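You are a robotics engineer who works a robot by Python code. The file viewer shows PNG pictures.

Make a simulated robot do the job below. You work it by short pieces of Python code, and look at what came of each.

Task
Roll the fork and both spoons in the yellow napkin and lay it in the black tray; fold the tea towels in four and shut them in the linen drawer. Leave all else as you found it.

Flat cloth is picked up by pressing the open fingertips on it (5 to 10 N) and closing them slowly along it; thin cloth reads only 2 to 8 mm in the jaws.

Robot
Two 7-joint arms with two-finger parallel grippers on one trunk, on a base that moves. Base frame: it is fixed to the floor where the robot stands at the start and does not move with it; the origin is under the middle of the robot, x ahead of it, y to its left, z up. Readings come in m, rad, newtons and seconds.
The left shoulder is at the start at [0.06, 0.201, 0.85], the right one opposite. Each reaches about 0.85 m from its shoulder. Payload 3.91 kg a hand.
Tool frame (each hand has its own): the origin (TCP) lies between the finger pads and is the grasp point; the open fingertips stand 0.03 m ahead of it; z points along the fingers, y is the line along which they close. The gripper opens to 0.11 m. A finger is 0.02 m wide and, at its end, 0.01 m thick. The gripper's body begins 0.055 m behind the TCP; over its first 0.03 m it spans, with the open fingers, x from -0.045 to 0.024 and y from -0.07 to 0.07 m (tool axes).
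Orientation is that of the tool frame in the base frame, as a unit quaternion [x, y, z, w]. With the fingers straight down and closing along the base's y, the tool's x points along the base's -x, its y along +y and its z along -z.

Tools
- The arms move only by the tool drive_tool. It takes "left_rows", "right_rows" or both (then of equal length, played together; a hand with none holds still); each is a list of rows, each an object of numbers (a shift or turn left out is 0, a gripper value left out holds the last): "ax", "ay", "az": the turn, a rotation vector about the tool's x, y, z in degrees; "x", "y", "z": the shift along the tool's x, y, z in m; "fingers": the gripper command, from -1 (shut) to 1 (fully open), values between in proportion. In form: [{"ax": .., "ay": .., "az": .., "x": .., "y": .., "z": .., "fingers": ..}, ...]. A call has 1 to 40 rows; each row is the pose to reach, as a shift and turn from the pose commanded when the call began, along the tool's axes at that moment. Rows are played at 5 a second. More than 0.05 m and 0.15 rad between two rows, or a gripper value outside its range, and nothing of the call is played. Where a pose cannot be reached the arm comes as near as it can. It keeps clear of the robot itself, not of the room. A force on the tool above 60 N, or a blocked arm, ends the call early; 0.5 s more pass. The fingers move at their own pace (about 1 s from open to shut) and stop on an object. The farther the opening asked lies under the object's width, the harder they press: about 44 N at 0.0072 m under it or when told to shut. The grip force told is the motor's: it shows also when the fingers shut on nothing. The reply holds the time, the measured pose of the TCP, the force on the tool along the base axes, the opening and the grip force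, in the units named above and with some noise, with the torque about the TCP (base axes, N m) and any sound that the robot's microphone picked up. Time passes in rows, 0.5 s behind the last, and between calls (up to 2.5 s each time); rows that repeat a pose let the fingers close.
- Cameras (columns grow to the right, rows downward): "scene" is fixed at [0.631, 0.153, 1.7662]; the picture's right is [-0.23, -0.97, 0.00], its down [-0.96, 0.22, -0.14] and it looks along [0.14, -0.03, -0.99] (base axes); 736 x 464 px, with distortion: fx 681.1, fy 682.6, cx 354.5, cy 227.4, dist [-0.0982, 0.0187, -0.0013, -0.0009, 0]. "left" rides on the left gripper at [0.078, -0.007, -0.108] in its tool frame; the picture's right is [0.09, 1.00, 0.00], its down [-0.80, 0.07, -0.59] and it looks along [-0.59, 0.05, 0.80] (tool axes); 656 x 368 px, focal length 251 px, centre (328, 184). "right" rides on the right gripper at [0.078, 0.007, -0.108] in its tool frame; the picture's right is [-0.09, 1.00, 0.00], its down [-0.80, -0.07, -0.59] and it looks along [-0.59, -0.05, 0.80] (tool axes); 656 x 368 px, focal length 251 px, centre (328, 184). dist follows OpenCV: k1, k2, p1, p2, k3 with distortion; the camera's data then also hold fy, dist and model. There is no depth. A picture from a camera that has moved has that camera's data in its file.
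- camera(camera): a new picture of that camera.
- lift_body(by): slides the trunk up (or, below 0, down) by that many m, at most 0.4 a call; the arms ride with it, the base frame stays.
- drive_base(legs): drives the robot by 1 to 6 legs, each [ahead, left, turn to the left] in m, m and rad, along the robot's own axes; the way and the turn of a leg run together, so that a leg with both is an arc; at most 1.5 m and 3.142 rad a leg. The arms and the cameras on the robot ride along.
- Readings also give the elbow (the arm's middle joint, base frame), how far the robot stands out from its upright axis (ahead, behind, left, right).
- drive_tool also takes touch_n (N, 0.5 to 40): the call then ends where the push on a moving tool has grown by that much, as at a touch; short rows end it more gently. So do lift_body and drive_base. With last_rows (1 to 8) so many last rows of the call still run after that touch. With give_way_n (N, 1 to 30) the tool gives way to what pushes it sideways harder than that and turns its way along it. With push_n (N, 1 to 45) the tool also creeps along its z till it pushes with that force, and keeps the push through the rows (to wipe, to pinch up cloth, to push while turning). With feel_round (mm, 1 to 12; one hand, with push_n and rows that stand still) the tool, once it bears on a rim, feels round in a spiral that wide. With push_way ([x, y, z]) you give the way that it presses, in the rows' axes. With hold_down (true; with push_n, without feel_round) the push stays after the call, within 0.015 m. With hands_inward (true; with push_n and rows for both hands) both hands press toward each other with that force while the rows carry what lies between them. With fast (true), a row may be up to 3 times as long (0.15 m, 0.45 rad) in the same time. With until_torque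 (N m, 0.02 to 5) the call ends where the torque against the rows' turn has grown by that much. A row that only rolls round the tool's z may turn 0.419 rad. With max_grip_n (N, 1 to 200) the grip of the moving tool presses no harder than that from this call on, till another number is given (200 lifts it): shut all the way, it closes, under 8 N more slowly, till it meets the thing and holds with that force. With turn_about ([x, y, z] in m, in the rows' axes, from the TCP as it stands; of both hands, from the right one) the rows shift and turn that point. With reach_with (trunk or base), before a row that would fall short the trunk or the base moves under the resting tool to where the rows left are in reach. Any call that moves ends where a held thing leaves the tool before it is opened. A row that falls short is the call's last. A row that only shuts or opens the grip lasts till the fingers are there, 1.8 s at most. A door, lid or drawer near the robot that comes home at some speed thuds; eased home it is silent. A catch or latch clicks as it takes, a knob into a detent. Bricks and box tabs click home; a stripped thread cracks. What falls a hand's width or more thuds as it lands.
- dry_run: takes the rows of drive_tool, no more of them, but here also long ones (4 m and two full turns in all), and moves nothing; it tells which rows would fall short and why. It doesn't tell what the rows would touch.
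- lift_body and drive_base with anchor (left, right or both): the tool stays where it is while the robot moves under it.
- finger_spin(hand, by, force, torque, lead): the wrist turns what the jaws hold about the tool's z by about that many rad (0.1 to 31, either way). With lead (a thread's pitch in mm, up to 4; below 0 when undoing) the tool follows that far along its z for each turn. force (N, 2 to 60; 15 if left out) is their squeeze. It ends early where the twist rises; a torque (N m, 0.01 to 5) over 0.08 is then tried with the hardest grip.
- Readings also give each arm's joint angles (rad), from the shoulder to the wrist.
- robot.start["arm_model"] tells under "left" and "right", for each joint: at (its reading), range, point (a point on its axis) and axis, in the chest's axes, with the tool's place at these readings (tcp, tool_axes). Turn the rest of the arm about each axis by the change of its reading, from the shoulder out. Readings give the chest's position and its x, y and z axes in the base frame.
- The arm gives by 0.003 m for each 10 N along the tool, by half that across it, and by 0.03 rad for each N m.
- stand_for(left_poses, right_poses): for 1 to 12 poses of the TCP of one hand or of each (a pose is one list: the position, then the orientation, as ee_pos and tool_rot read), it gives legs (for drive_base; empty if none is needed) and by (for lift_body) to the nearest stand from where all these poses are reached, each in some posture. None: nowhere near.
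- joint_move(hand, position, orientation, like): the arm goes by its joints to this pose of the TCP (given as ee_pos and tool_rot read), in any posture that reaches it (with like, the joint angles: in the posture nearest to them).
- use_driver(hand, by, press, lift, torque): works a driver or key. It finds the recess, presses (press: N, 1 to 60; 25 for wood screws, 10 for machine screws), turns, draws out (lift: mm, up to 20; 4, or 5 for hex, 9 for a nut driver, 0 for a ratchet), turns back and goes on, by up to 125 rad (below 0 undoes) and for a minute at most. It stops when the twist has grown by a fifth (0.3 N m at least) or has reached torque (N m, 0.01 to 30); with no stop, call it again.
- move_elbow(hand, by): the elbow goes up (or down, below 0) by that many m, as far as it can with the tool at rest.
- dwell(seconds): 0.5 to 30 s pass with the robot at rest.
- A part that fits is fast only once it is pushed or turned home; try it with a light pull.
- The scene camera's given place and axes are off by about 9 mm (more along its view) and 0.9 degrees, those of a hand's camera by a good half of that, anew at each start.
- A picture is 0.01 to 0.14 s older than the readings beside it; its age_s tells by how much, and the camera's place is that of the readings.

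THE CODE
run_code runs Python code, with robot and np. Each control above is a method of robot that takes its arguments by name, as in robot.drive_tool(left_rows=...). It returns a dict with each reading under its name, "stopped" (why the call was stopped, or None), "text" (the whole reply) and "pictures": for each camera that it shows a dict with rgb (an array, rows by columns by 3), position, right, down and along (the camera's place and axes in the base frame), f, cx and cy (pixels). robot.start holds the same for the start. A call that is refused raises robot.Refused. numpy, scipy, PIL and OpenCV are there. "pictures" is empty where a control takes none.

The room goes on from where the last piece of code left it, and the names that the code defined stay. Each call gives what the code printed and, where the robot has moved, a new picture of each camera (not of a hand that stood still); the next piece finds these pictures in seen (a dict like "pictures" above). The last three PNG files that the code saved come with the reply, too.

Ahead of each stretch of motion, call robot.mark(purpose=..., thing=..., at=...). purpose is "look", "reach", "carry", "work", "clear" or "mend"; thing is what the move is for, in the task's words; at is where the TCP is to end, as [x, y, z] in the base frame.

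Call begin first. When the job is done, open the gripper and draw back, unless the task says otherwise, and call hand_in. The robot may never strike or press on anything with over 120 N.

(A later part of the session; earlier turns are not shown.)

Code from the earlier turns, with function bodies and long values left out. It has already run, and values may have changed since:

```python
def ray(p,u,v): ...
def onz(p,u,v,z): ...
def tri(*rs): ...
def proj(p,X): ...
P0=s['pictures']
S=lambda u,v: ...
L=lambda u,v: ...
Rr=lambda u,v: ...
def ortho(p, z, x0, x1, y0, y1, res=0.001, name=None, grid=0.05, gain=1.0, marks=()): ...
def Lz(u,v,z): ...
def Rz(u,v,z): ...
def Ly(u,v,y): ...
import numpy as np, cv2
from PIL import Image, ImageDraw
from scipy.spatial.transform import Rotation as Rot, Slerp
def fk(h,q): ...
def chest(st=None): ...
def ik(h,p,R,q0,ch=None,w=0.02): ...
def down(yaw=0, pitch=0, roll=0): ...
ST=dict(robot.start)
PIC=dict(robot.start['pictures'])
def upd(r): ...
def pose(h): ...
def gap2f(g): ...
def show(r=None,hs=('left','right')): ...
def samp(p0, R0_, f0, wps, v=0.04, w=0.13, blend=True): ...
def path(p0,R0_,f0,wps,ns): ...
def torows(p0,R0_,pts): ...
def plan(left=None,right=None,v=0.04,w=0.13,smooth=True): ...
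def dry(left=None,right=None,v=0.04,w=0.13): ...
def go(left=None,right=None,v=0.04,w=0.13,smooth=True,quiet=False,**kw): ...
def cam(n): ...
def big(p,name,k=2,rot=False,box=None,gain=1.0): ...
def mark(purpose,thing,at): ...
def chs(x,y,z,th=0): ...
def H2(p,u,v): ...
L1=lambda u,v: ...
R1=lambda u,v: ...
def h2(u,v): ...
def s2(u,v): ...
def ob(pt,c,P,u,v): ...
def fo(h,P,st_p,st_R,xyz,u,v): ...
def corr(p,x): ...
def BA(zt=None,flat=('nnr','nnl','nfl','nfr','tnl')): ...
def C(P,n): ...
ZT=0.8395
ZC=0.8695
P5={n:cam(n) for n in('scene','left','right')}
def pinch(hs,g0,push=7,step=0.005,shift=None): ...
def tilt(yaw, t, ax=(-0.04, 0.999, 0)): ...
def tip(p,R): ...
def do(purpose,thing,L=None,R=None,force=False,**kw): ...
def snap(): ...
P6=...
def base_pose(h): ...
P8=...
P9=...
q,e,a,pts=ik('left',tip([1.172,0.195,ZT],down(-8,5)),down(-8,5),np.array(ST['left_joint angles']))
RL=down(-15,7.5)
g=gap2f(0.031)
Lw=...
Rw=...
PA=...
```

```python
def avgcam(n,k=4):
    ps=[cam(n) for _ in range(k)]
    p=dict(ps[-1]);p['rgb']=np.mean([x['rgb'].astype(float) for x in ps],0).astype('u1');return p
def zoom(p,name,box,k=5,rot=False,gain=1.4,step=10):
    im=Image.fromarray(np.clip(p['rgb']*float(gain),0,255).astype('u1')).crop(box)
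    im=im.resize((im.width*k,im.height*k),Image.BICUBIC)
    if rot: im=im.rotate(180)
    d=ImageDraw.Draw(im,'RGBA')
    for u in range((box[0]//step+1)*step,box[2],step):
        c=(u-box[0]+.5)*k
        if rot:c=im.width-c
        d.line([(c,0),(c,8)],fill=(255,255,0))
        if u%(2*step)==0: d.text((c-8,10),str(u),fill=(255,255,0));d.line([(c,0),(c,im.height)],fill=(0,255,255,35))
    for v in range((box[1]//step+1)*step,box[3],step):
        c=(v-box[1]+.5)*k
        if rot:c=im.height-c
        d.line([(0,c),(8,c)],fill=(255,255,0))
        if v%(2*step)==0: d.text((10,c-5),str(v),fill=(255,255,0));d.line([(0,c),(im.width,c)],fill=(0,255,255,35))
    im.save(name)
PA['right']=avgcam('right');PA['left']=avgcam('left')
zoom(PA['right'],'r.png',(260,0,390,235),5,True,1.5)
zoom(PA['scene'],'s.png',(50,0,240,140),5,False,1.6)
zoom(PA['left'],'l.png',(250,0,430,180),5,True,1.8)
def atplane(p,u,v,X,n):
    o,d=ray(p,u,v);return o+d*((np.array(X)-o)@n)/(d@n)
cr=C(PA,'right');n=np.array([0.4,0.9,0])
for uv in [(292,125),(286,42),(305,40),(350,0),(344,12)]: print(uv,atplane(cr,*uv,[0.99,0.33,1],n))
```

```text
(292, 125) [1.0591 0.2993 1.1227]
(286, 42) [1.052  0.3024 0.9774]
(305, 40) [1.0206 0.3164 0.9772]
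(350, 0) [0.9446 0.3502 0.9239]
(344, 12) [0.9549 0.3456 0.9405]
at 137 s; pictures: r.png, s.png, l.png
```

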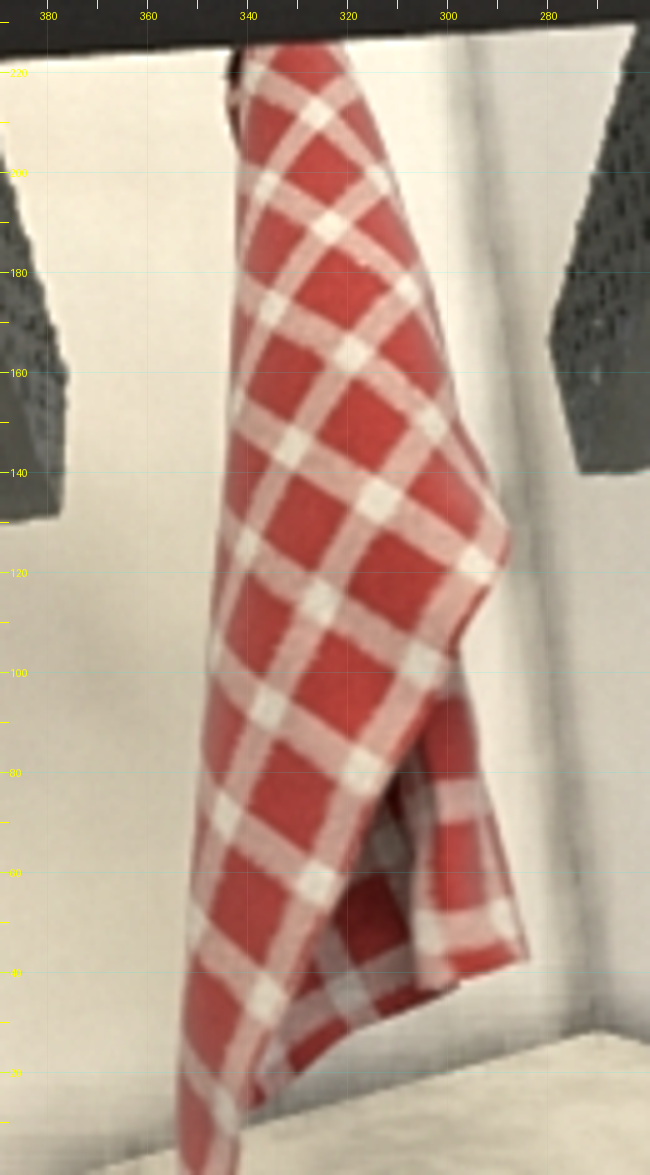

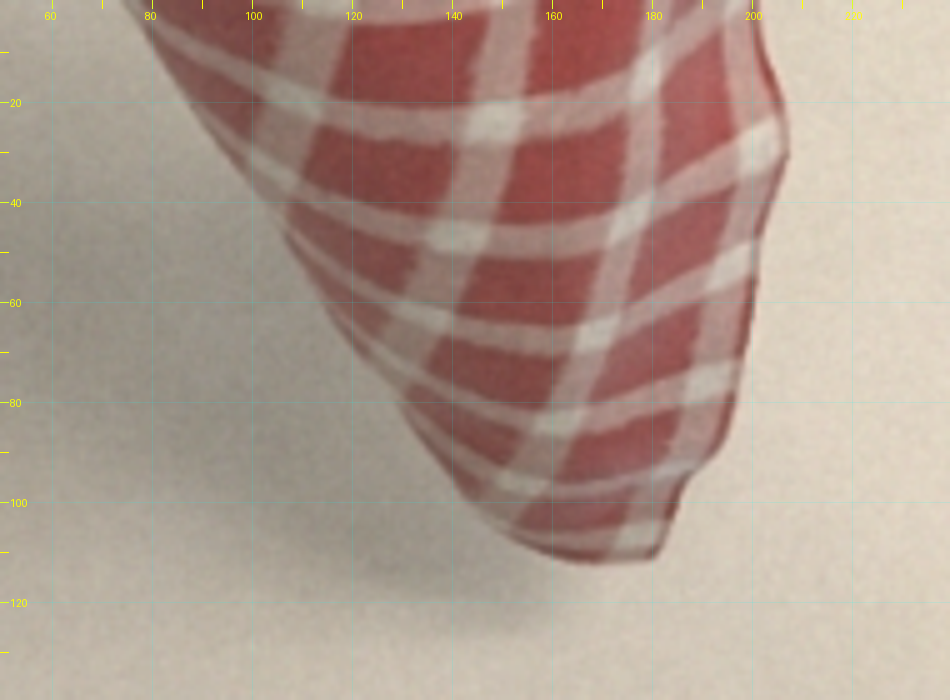

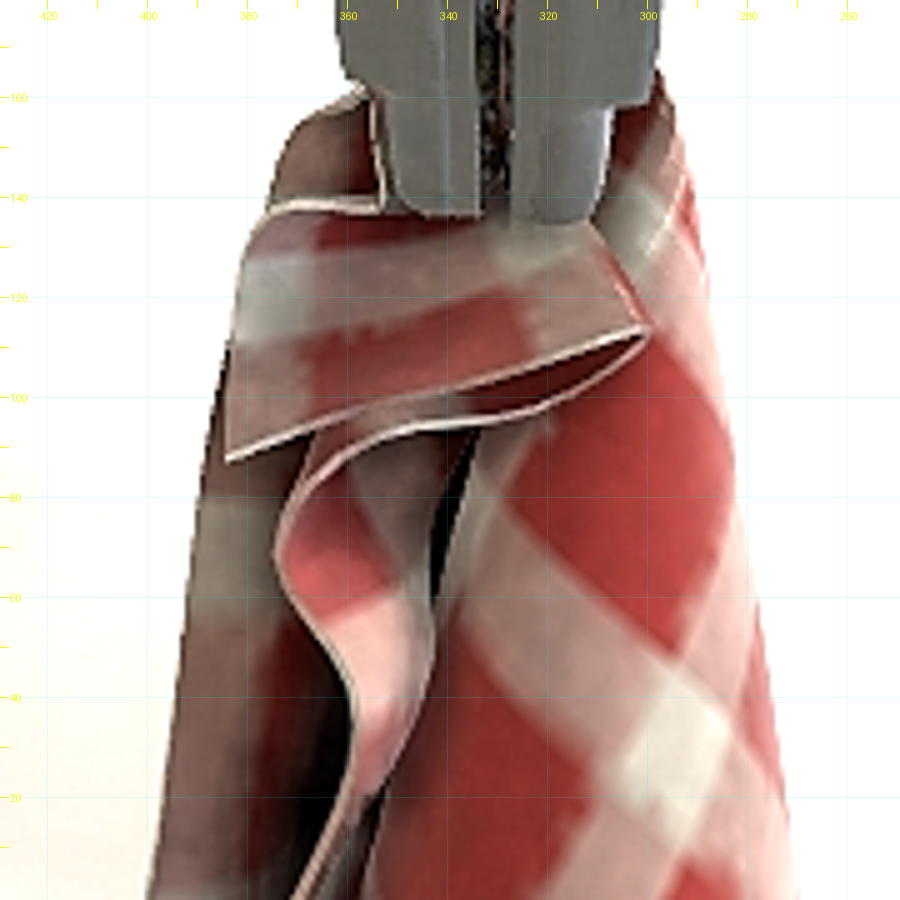

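```python
big(P5['left'],'a.png',2,False,gain=1.8);big(P9['right'],'b.png',2,False,gain=1.8);big(P6['left'],'c.png',2,False,gain=1.8)
```

```text
at 137 s; pictures: a.png, b.png, c.png
```

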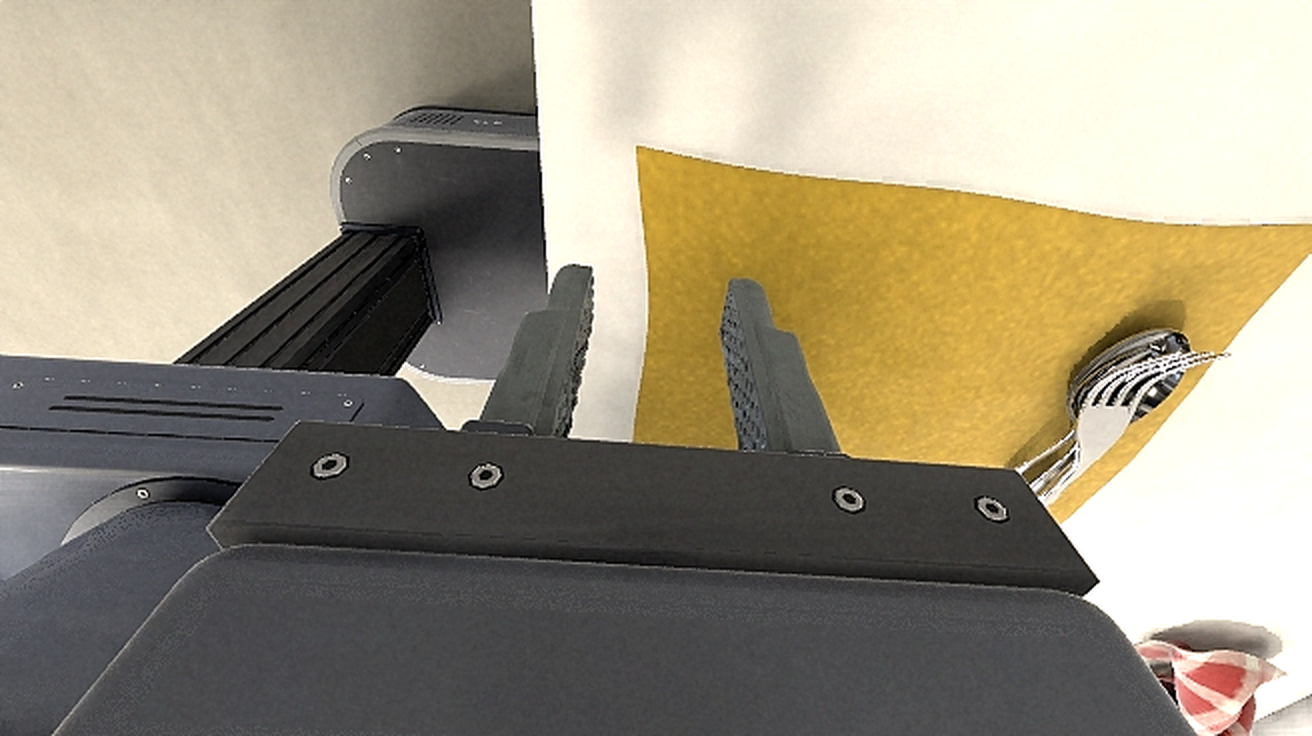

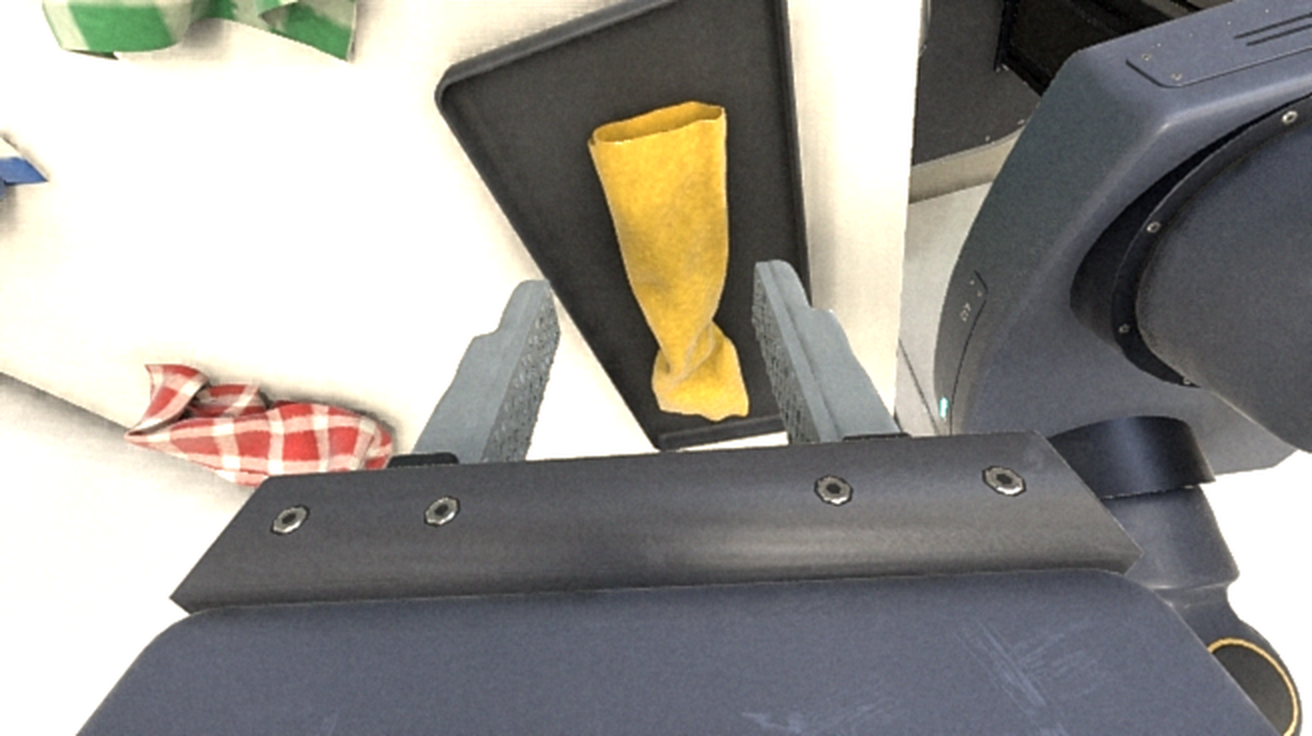

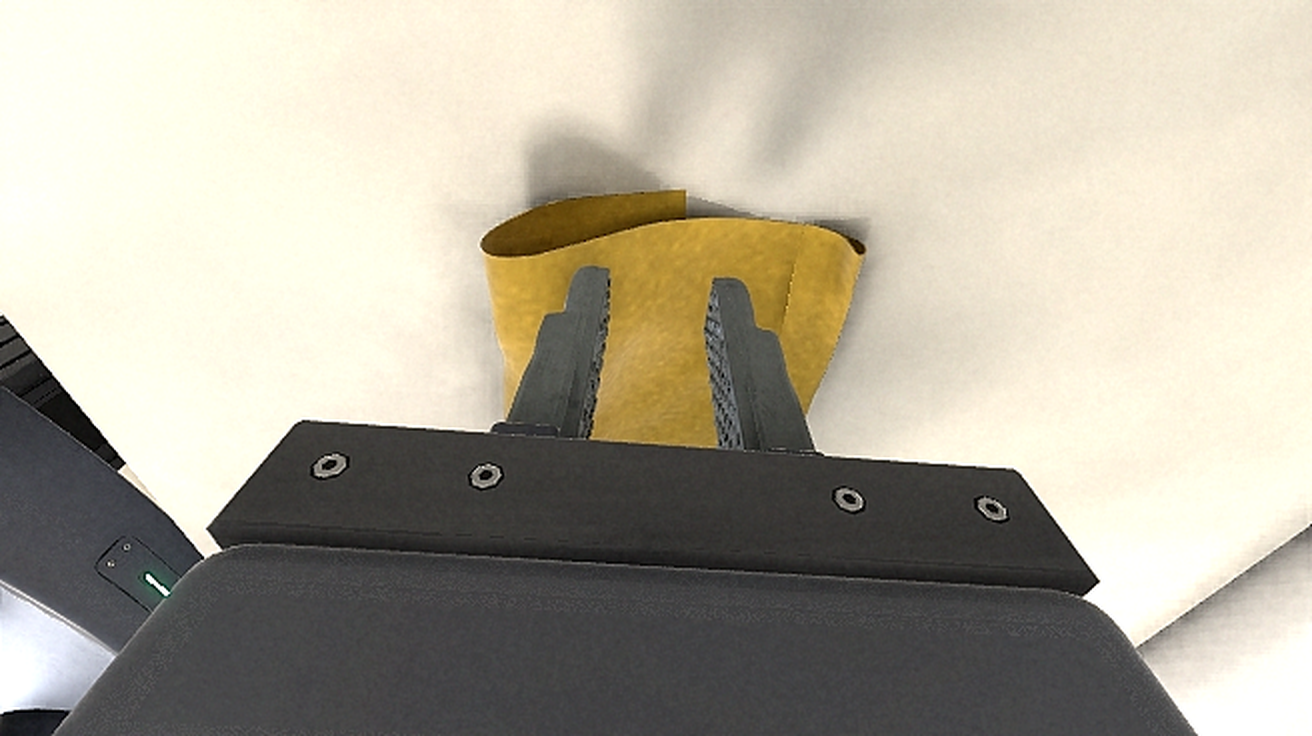

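```python
c0=np.array([0.4665,0.127,0]);Rb=Rot.from_euler('z',0.0745).as_matrix()
def inrob(r,m=1): o,d=r;M=np.diag([1,m,1.]);return M@Rb.T@(o-c0),M@Rb.T@d
a=inrob(ray(C(P5,'left'),398/2,377/2));b=inrob(ray(C(P9,'right'),1080/2,52/2),-1)
print('bottom front corner',tri(a,b))
a=inrob(ray(C(P5,'left'),348/2,403/2));b=inrob(ray(C(P9,'right'),1147/2,58/2),-1);print('screw',tri(a,b))
for z in (0.2,0.25,0.3): print('column foot',[Rb.T@(onz(C(P5,'left'),u/2,v/2,z)-c0) for u,v in((420,232),(436,322),(345,232))])
a=inrob(ray(C(P5,'left'),420/2,232/2));b=inrob(ray(C(P9,'right'),1003/2,65/2));print('col',tri(a,b))
```

```text
bottom front corner (array([0.1235, 0.23  , 0.8062]), [0.0007791374474814443, 0.0007791374474815474])
screw (array([0.1077, 0.2313, 0.8325]), [0.0007553746973045278, 0.0007553746973045014])
column foot [array([-0.129 ,  0.0604,  0.2   ]), array([-0.1372, -0.1243,  0.2   ]), array([-0.2603,  0.0513,  0.2   ])]
column foot [array([-0.1054,  0.082 ,  0.25  ]), array([-0.1132, -0.0917,  0.25  ]), array([-0.2289,  0.0734,  0.25  ])]
column foot [array([-0.0819,  0.1036,  0.3   ]), array([-0.0891, -0.0591,  0.3   ]), array([-0.1975,  0.0955,  0.3   ])]
col (array([-0.1105,  0.0826,  0.2548]), [0.006631955225751159, 0.006631955225751112])
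at 137 s; pictures: none, as the robot has not moved
```

```python
mark('reach','red tea towel',[0.935,0.16,1.06])
r=upd(robot.lift_body(by=0.08));show(r)
if do('reach','red tea towel',None,[([0.935,0.16,1.06],down(62,72),gap2f(0.06))]):
    PB=snap();PB['right']=avgcam('right')
    zoom(PB['right'],'r.png',(230,0,430,235),5,True,1.5)
    big(PB['scene'],'s.png',3,box=(0,0,400,250),gain=1.5)
```

```text
stopped: None | t 138.5
left p [0.9617, 0.3378, 1.4793] z [ 0.92 -0.16 -0.35] y [0.18 0.98 0.01] F [0.7, -0.8, -0.9] gap 0.002 g 25.7 elb [0.489, 0.451, 1.445]
right p [0.8295, -0.0194, 1.1993] z [ 0.38  0.87 -0.31] y [-0.91  0.4  -0.  ] F [-3.1, -1.3, -2.8] gap 0.0595 g 0.0 elb [0.496, -0.184, 1.445]
stopped: None | t 141.1
   right joints allow a turn about the tool's z of: [6.283, -0.175]
right p [0.9368, 0.1594, 1.0617] z [ 0.45  0.84 -0.31] y [-0.88  0.47  0.  ] F [-3.6, -1.5, -2.8] gap 0.0595 g 0.0 elb [0.737, -0.118, 1.4]
at 141 s; pictures: scene, right, left, r.png, s.png
```

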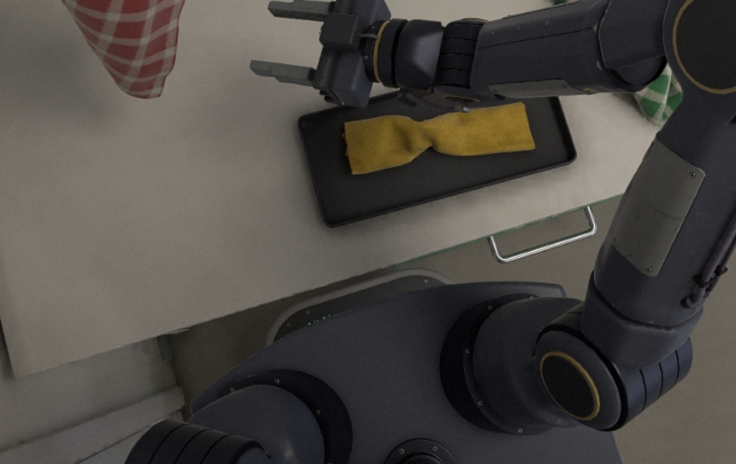

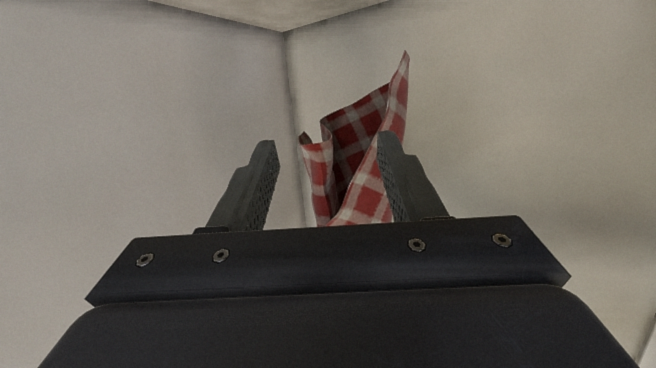

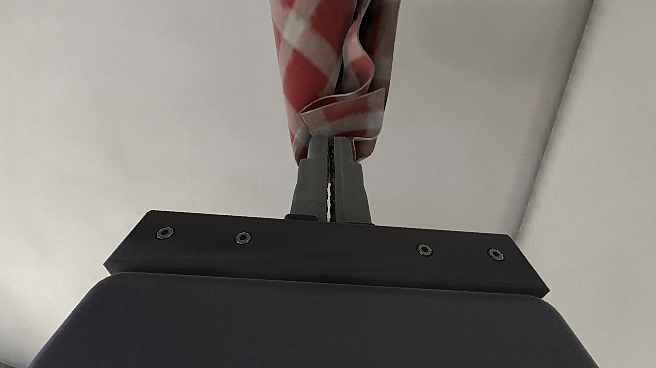

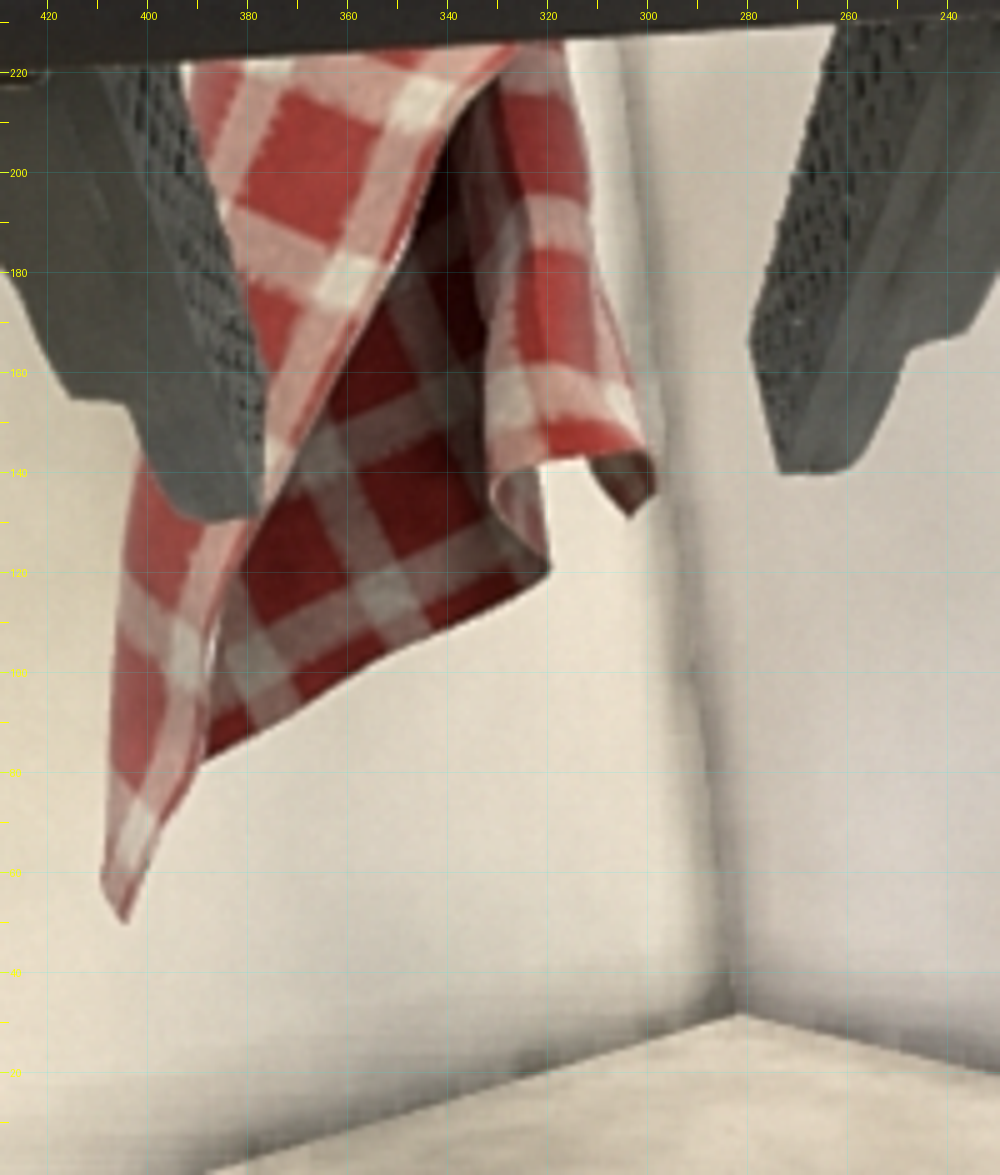

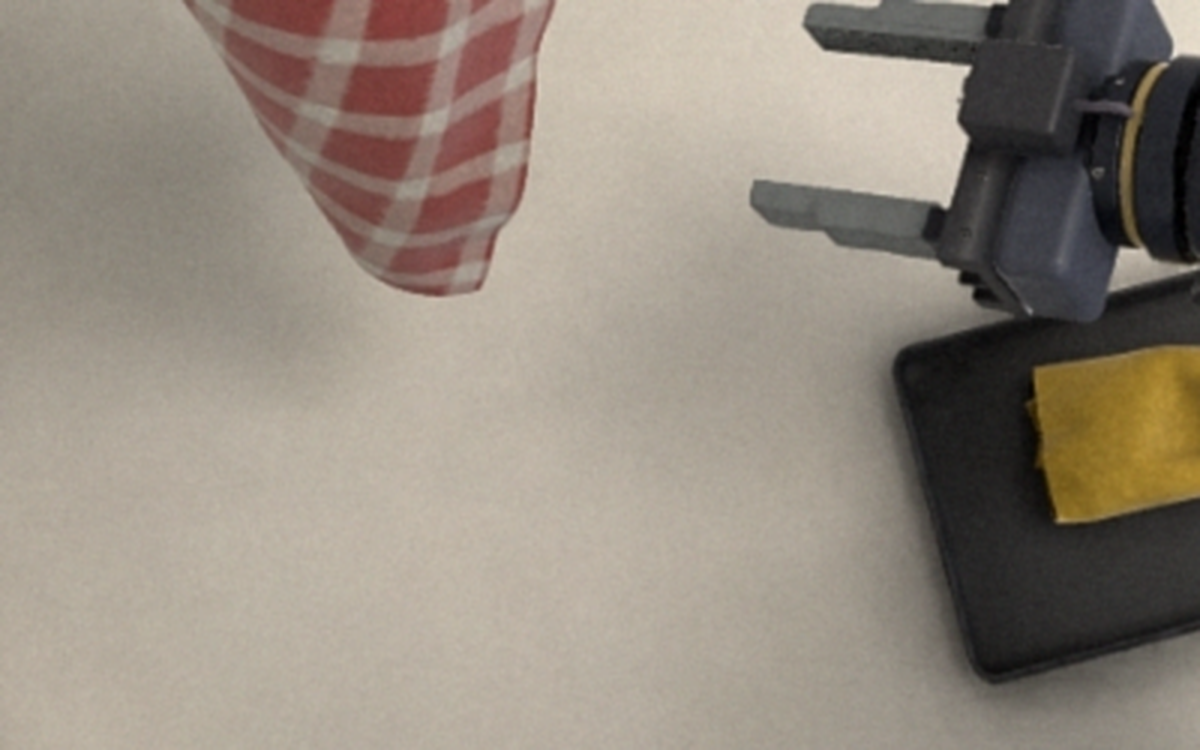

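```python
def sh(r,d): return r[0]+np.array(d),r[1]
ra=lambda u,v:sh(ray(C(PA,'right'),u,v),[0.0004,0.0003,0.079]);rb=lambda u,v:ray(C(PB,'right'),u,v)
print('cross',tri(ra(289,51.5),rb(305,154)))
print('cross2',tri(ra(304,48),rb(327,154)))
print('fold',tri(ra(284,43),rb(299,137)))
print('S',tri(ra(298,37),rb(320,120)))
print('edge x',tri(ra(326,57),rb(361,178)),tri(ra(317,80),rb(345,213)))
print('C',tri(rb(405,50),ray(C(PB,'scene'),160,96.5)))
for y in (0.35,0.37,0.39,0.41): print(atplane(C(PB,'right'),303,131,[0,y,0],np.array([0,1.,0])))
print(ST['right_joint angles'],ST['left_joint angles'])
```

```text
cross (array([1.0334, 0.2781, 1.0772]), [0.0005510816732863154, 0.0005510816732863724])
cross2 (array([1.0044, 0.2779, 1.0763]), [0.0013244847193675724, 0.0013244847193677961])
fold (array([1.0484, 0.2899, 1.0604]), [7.848983484629939e-05, 7.848983484657142e-05])
S (array([1.0426, 0.33  , 1.0458]), [0.00012631050617375358, 0.0001263105061736074])
edge x (array([0.963 , 0.2701, 1.0966]), [0.0022869380050742957, 0.0022869380050745316]) (array([0.9754, 0.2559, 1.1293]), [0.0023744681715252673, 0.0023744681715251893])
C (array([0.9366, 0.3212, 0.9848]), [0.0008093775891047372, 0.0008093775891049465])
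[1.0849 0.35   1.0614]
[1.0992 0.37   1.064 ]
[1.1136 0.39   1.0666]
[1.128  0.41   1.0691]
[-0.171, 0.62, -0.084, 2.152, 2.072, 0.782, -2.939] [-0.449, -0.038, -0.002, 1.398, -0.485, 0.709, 0.143]
at 141 s; pictures: none, as the robot has not moved
```

```python
Cc=np.array([0.937,0.321,0.985])
RR=down(72,84);zt=RR[:,2]
T=Cc+[0.001,0,0.02]-zt*0.012
Rw=[(T-zt*0.07,RR,gap2f(0.06)),(T,RR,gap2f(0.05),4)]
if do('reach','red tea towel',None,Rw,v=0.03):
    p=cam('right');zoom(p,'r.png',(230,60,430,235),5,True,1.5)
    print(ST['right_joint angles'])
```

```text
stopped: None | t 143.2
   right joints allow a turn about the tool's z of: [6.283, -0.698]
right p [0.9343, 0.31, 1.0065] z [ 0.31  0.94 -0.1 ] y [-0.95  0.31  0.  ] F [-3.8, -2.0, -3.2] gap 0.0495 g 0.1 elb [0.789, 0.051, 1.323]
[-0.56, 1.122, -0.284, 1.85, 2.325, 1.19, -2.944]
at 143 s; pictures: scene, right, r.png
```

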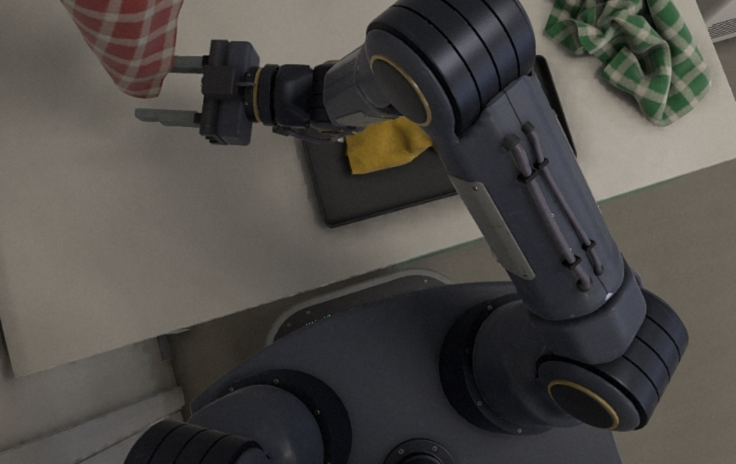

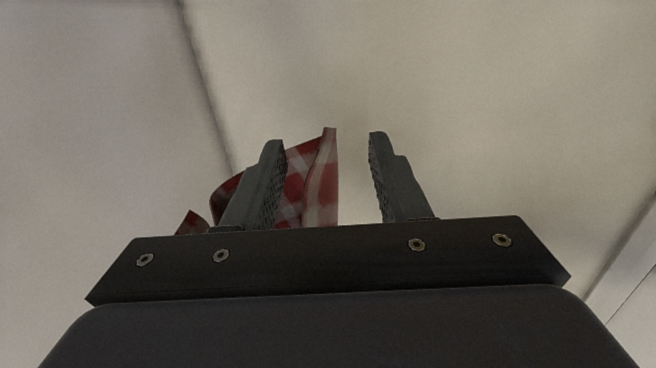

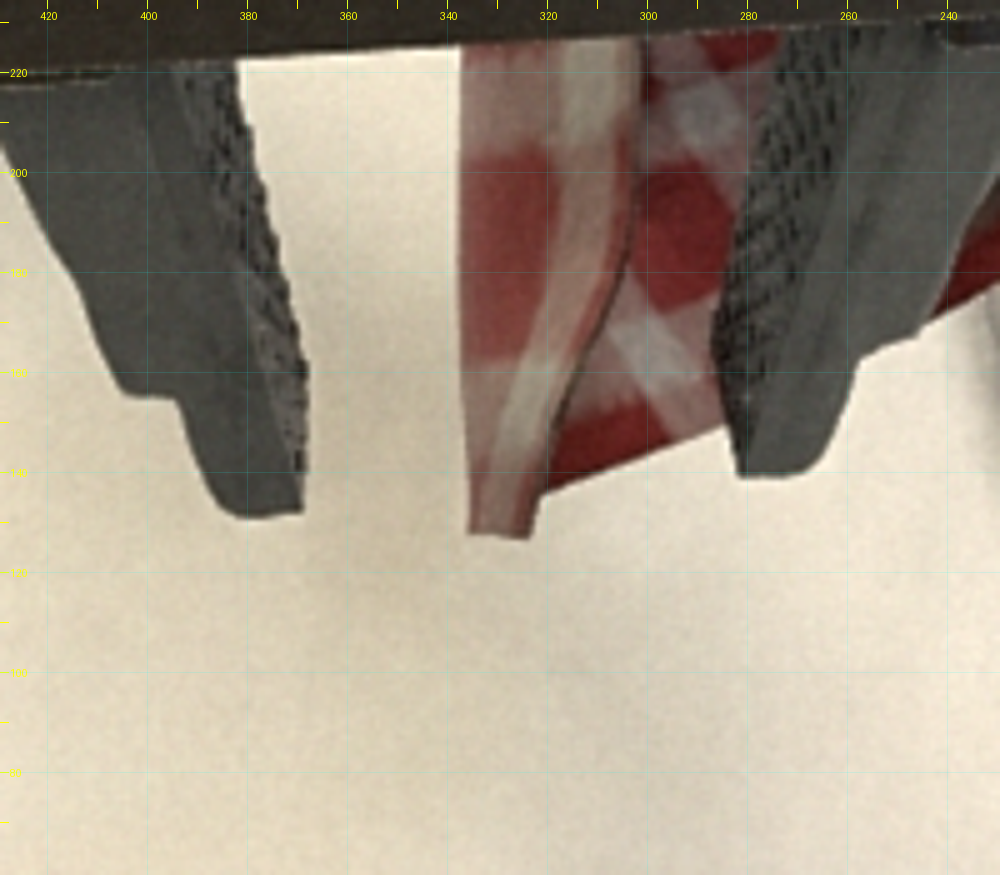

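```python
mark('reach','red tea towel',pose('right')[0])
r=go(None,[(None,None,-1,4)])
if ST['right_finger_gap']>0.0005:
    Lw=[([0.97,0.39,1.43],down(-20,62),-1),([0.985,0.47,1.33],down(-40,45),-1),([0.99,0.52,1.22],down(-55,28),-1)]
    Rw=[([0.945,0.24,1.05],down(75,68),-1),([0.975,0.13,1.13],down(80,45),-1),([1.0,0.075,1.22],down(85,25),-1)]
    if do('work','red tea towel',Lw,Rw,v=0.03):
        PB=snap();print(ST['right_joint angles'],ST['left_joint angles'])
        big(PB['right'],'r.png',2,True,gain=1.3);big(PB['left'],'l.png',2,True,gain=1.4)
```

```text
stopped: None | t 145.5
   right joints allow a turn about the tool's z of: [6.283, -0.698]
right p [0.9341, 0.3103, 1.0063] z [ 0.31  0.95 -0.11] y [-0.95  0.31  0.  ] F [-3.8, -1.8, -3.1] gap 0.002 g 43.9 elb [0.789, 0.051, 1.323]
stopped: None | t 149.4
   left joints allow a turn about the tool's z of: [1.571, -4.712] / right joints allow a turn about the tool's z of: [4.712, -1.571]
left p [0.9901, 0.5182, 1.2204] z [ 0.27 -0.39 -0.88] y [ 0.82  0.57 -0.  ] F [0.3, -0.7, -0.6] gap 0.002 g 25.4 elb [0.654, 0.454, 1.41]
right p [0.9992, 0.0737, 1.2195] z [ 0.05  0.42 -0.91] y [-1.    0.09 -0.01] F [-1.1, 0.0, -1.8] gap 0.002 g 43.9 elb [0.676, -0.019, 1.435]
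[-0.792, 0.635, -0.948, 1.241, 0.593, 1.433, -1.513] [0.052, 0.473, -0.393, 1.016, 0.342, 1.484, -1.461]
at 150 s; pictures: scene, right, left, r.png, l.png
```

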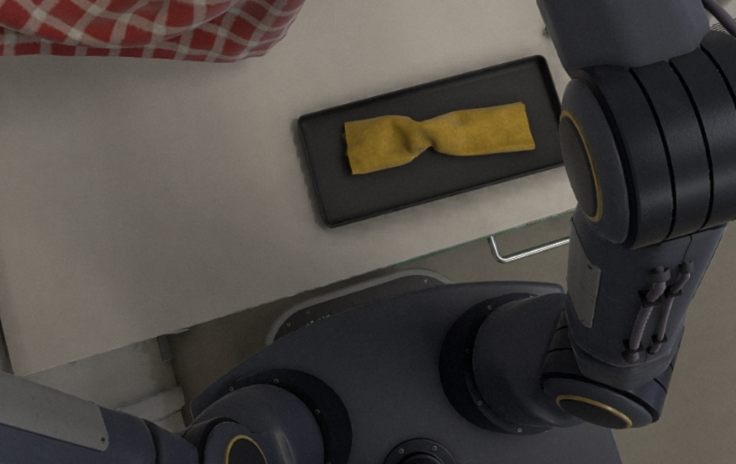

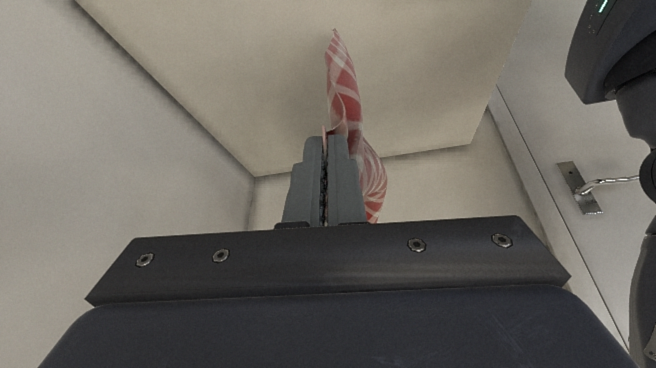

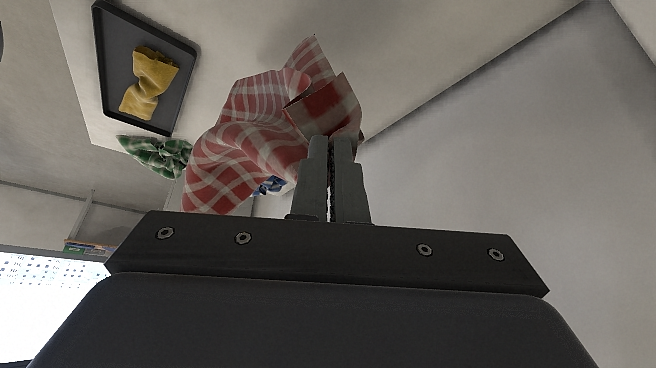

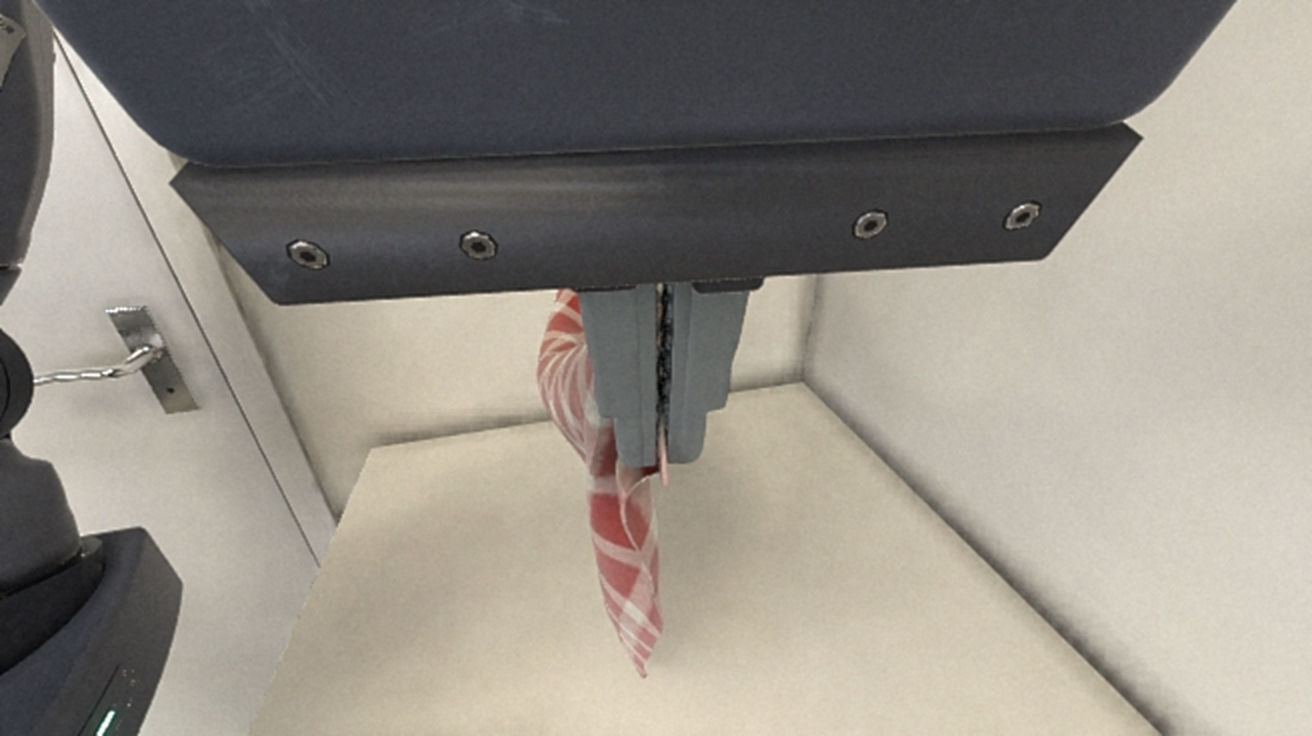

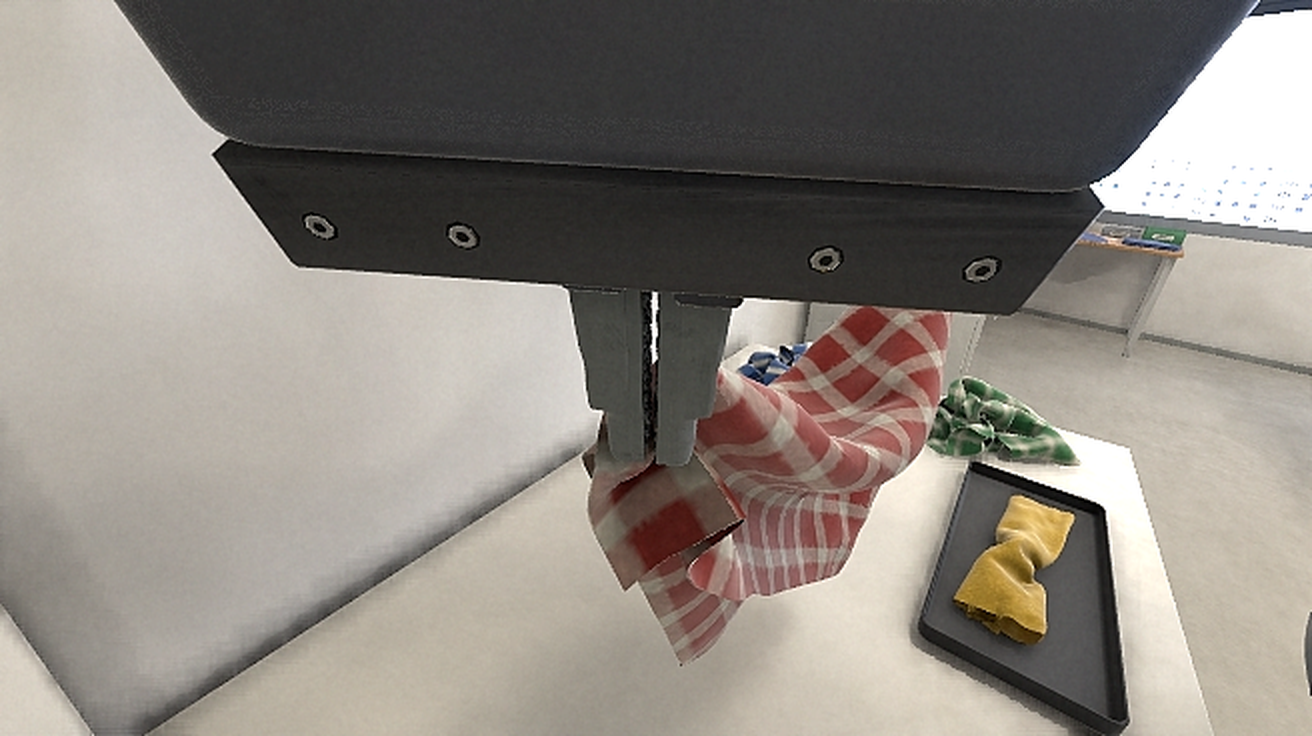

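```python
a=ray(C(PB,'right'),335,29);b=ray(C(PB,'left'),315,35)
print(tri(a,b))
for r_ in (a,b):
    print([np.round(r_[0]+r_[1]*(z-r_[0][2])/r_[1][2],3) for z in (0.88,0.92,0.96,1.0)])
zoom(PB['right'],'r.png',(280,10,410,235),5,True,1.5)
zoom(PB['left'],'l.png',(170,20,380,225),5,True,1.6)
zoom(PB['scene'],'s.png',(0,0,330,100),4,False,1.6)
```

```text
(array([1.051 , 0.2896, 0.7504]), [0.05091808199307558, 0.05091808199307577])
[array([0.997, 0.196, 0.88 ]), array([0.996, 0.173, 0.92 ]), array([0.994, 0.15 , 0.96 ]), array([0.993, 0.127, 1.   ])]
[array([1.057, 0.374, 0.88 ]), array([1.043, 0.398, 0.92 ]), array([1.029, 0.422, 0.96 ]), array([1.015, 0.445, 1.   ])]
at 150 s; pictures: r.png, l.png, s.png
```

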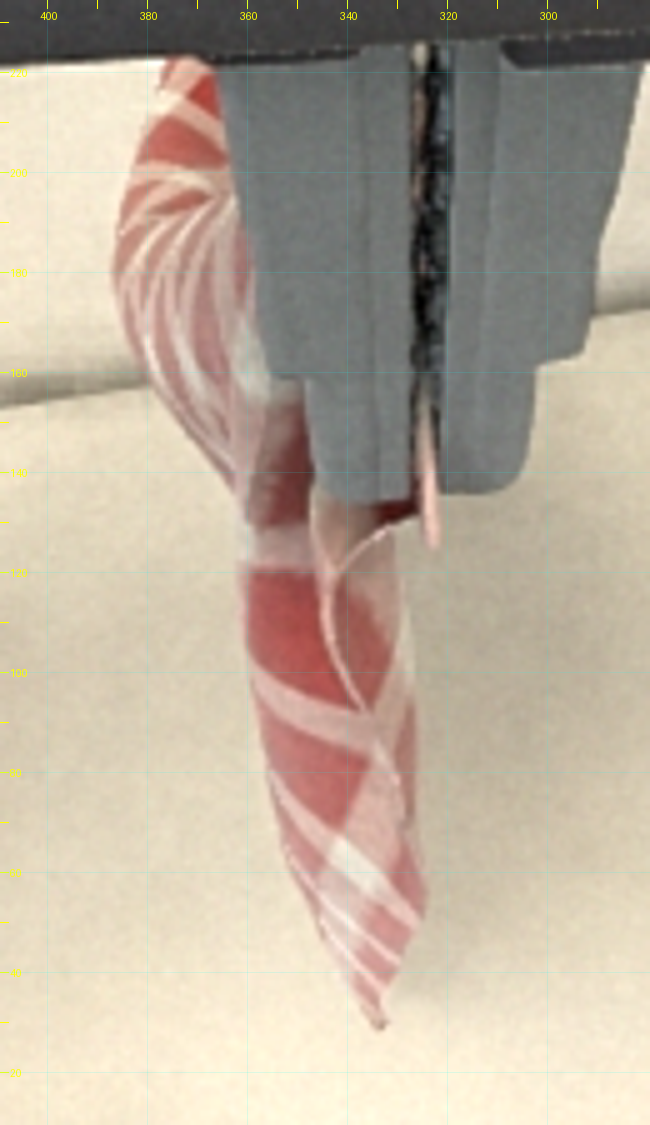

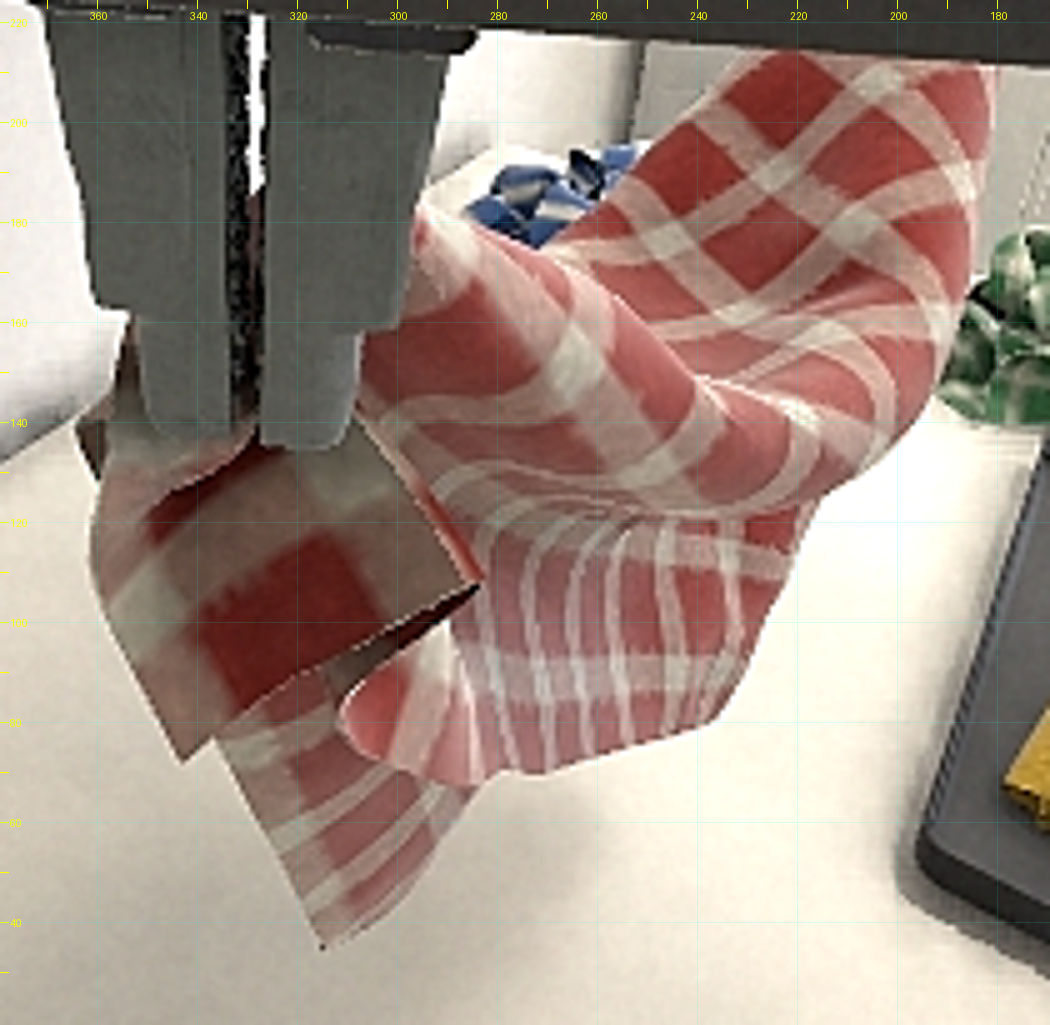

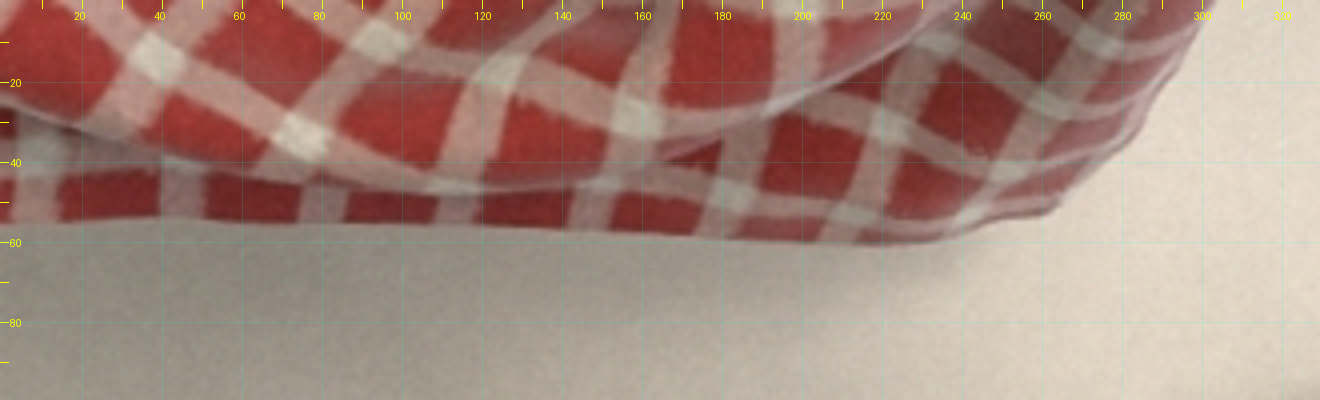

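```python
HP=[((0.078,0,-0.108),0.028),((0,0,-0.205),0.06),((0,0,-0.15),0.045)]+[((x,y,z),0.002) for x in(-0.045,0.028) for y in(-0.066,0.066) for z in(-0.055,-0.11)]
def wally(x): return 0.632+0.066*(x-0.656)
def clear(PT):
    out={}
    for h,pts in PT.items():
        w=t=9
        for P,Q,F in pts:
            g=(F+1)*0.0275
            for v,r_ in HP+[((0,s_*(g+0.018),0),0.002) for s_ in(-1,1)]:
                X=P+Q@np.array(v);w=min(w,wally(X[0])-X[1]-r_)
                if X[0]>0.656+0.066*(0.625-X[1])-r_ and v[2]<-0.01: t=min(t,X[2]-r_-ZT)
        out[h]=(round(w,3),round(t,3))
    return out
def do(purpose,thing,L=None,R=None,force=False,**kw):
    B,PT=plan(L,R,kw.get('v',0.04),kw.get('w',0.13))
    n=len(next(iter(PT.values())))
    cl=clear(PT)
    d=robot.dry_run(**{h+'_rows':torows(*B[h],PT[h][:40]) for h in PT})
    if ('every row' not in d['text'] or min(min(c) for c in cl.values())<0.006) and not force:
        print('NOT RUN',n,'rows:',d['text'],cl);return None
    h=kw.pop('hand',None) or ('left' if L else 'right')
    mark(purpose,thing,PT[h][-1][0])
    print(n,'rows, clearance',cl)
    return go(L,R,**kw)
print(clear({'left':[(*pose('left'),-1)]}))
H=lambda h:ZC+h
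Lw=[([0.90,0.53,H(0.34)],down(-30,22),-1),([0.84,0.54,H(0.30)],down(-20,18),-1),([0.94,0.545,H(0.17)],down(-20,15),-1),([1.06,0.55,H(0.03)],down(-20,15),-1)]
Rw=[([0.88,0.11,H(0.35)],down(85,25),-1),([0.80,0.135,H(0.31)],down(85,22),-1),([0.90,0.145,H(0.19)],down(85,20),-1),([1.01,0.15,H(0.07)],down(85,20),-1)]
if do('work','red tea towel',Lw,Rw,v=0.03):
    PB=snap()
    ortho(C(PB,'scene'),ZT+.003,0.68,1.2,0.05,0.65,res=0.0006,name='o.png',gain=1.6,grid=0.05);
```

```text
{'left': (np.float64(-0.007), np.float64(0.411))}
NOT RUN 22 rows: every row is in reach {'left': (np.float64(-0.003), np.float64(0.104)), 'right': (np.float64(0.468), np.float64(0.14))}
at 150 s; pictures: scene
```

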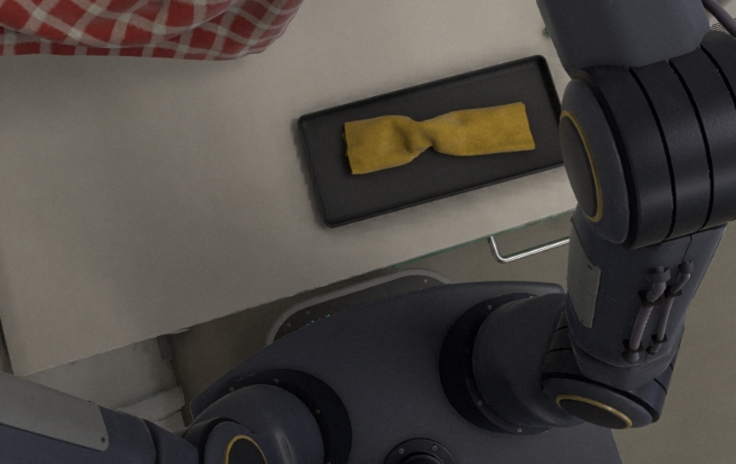

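```python
def flat(r): o,d=r;d2=np.r_[d[:2],0];return np.r_[o[:2],0],d2/np.linalg.norm(d2)
a=flat(ray(C(P8,'left'),*h2(60,378)));b=flat(ray(C(PB,'right'),*h2(815,300)));c=flat(ray(C(PA,'right'),*h2(752,550)))
print('room corner',tri(a,b),tri(a,c))
print('table corner',onz(C(P8,'left'),*h2(170,478),ZT),onz(C(PB,'right'),*h2(803,382),ZT),onz(C(PB,'right'),*h2(371,448),ZT))
print('plate',tri(ray(C(P0,'left'),*h2(45,470)),ray(C(PB,'right'),*h2(198,408))))
for y in(0.56,0.58,0.6): print('handle',atplane(C(PB,'right'),*h2(120,372),[0,y,0],np.array([0,1.,0])),atplane(C(PB,'right'),*h2(35,380),[0,y,0],np.array([0,1.,0])))
```

```text
room corner (array([1.3633, 0.6836, 0.    ]), [3.0531133177191805e-16, 1.1102230246251565e-16]) (array([1.3472, 0.6757, 0.    ]), [5.551115123125783e-17, 2.220446049250313e-16])
table corner [1.351  0.6697 0.8395] [1.3476 0.6601 0.8395] [0.6564 0.6231 0.8395]
plate (array([0.4604, 0.6306, 0.9319]), [0.0011569972286794598, 0.0011569972286793796])
handle [0.4601 0.56   1.0269] [0.3765 0.56   1.0275]
handle [0.4426 0.58   1.0184] [0.3562 0.58   1.0189]
handle [0.4251 0.6    1.0098] [0.3359 0.6    1.0104]
at 150 s; pictures: none, as the robot has not moved
```

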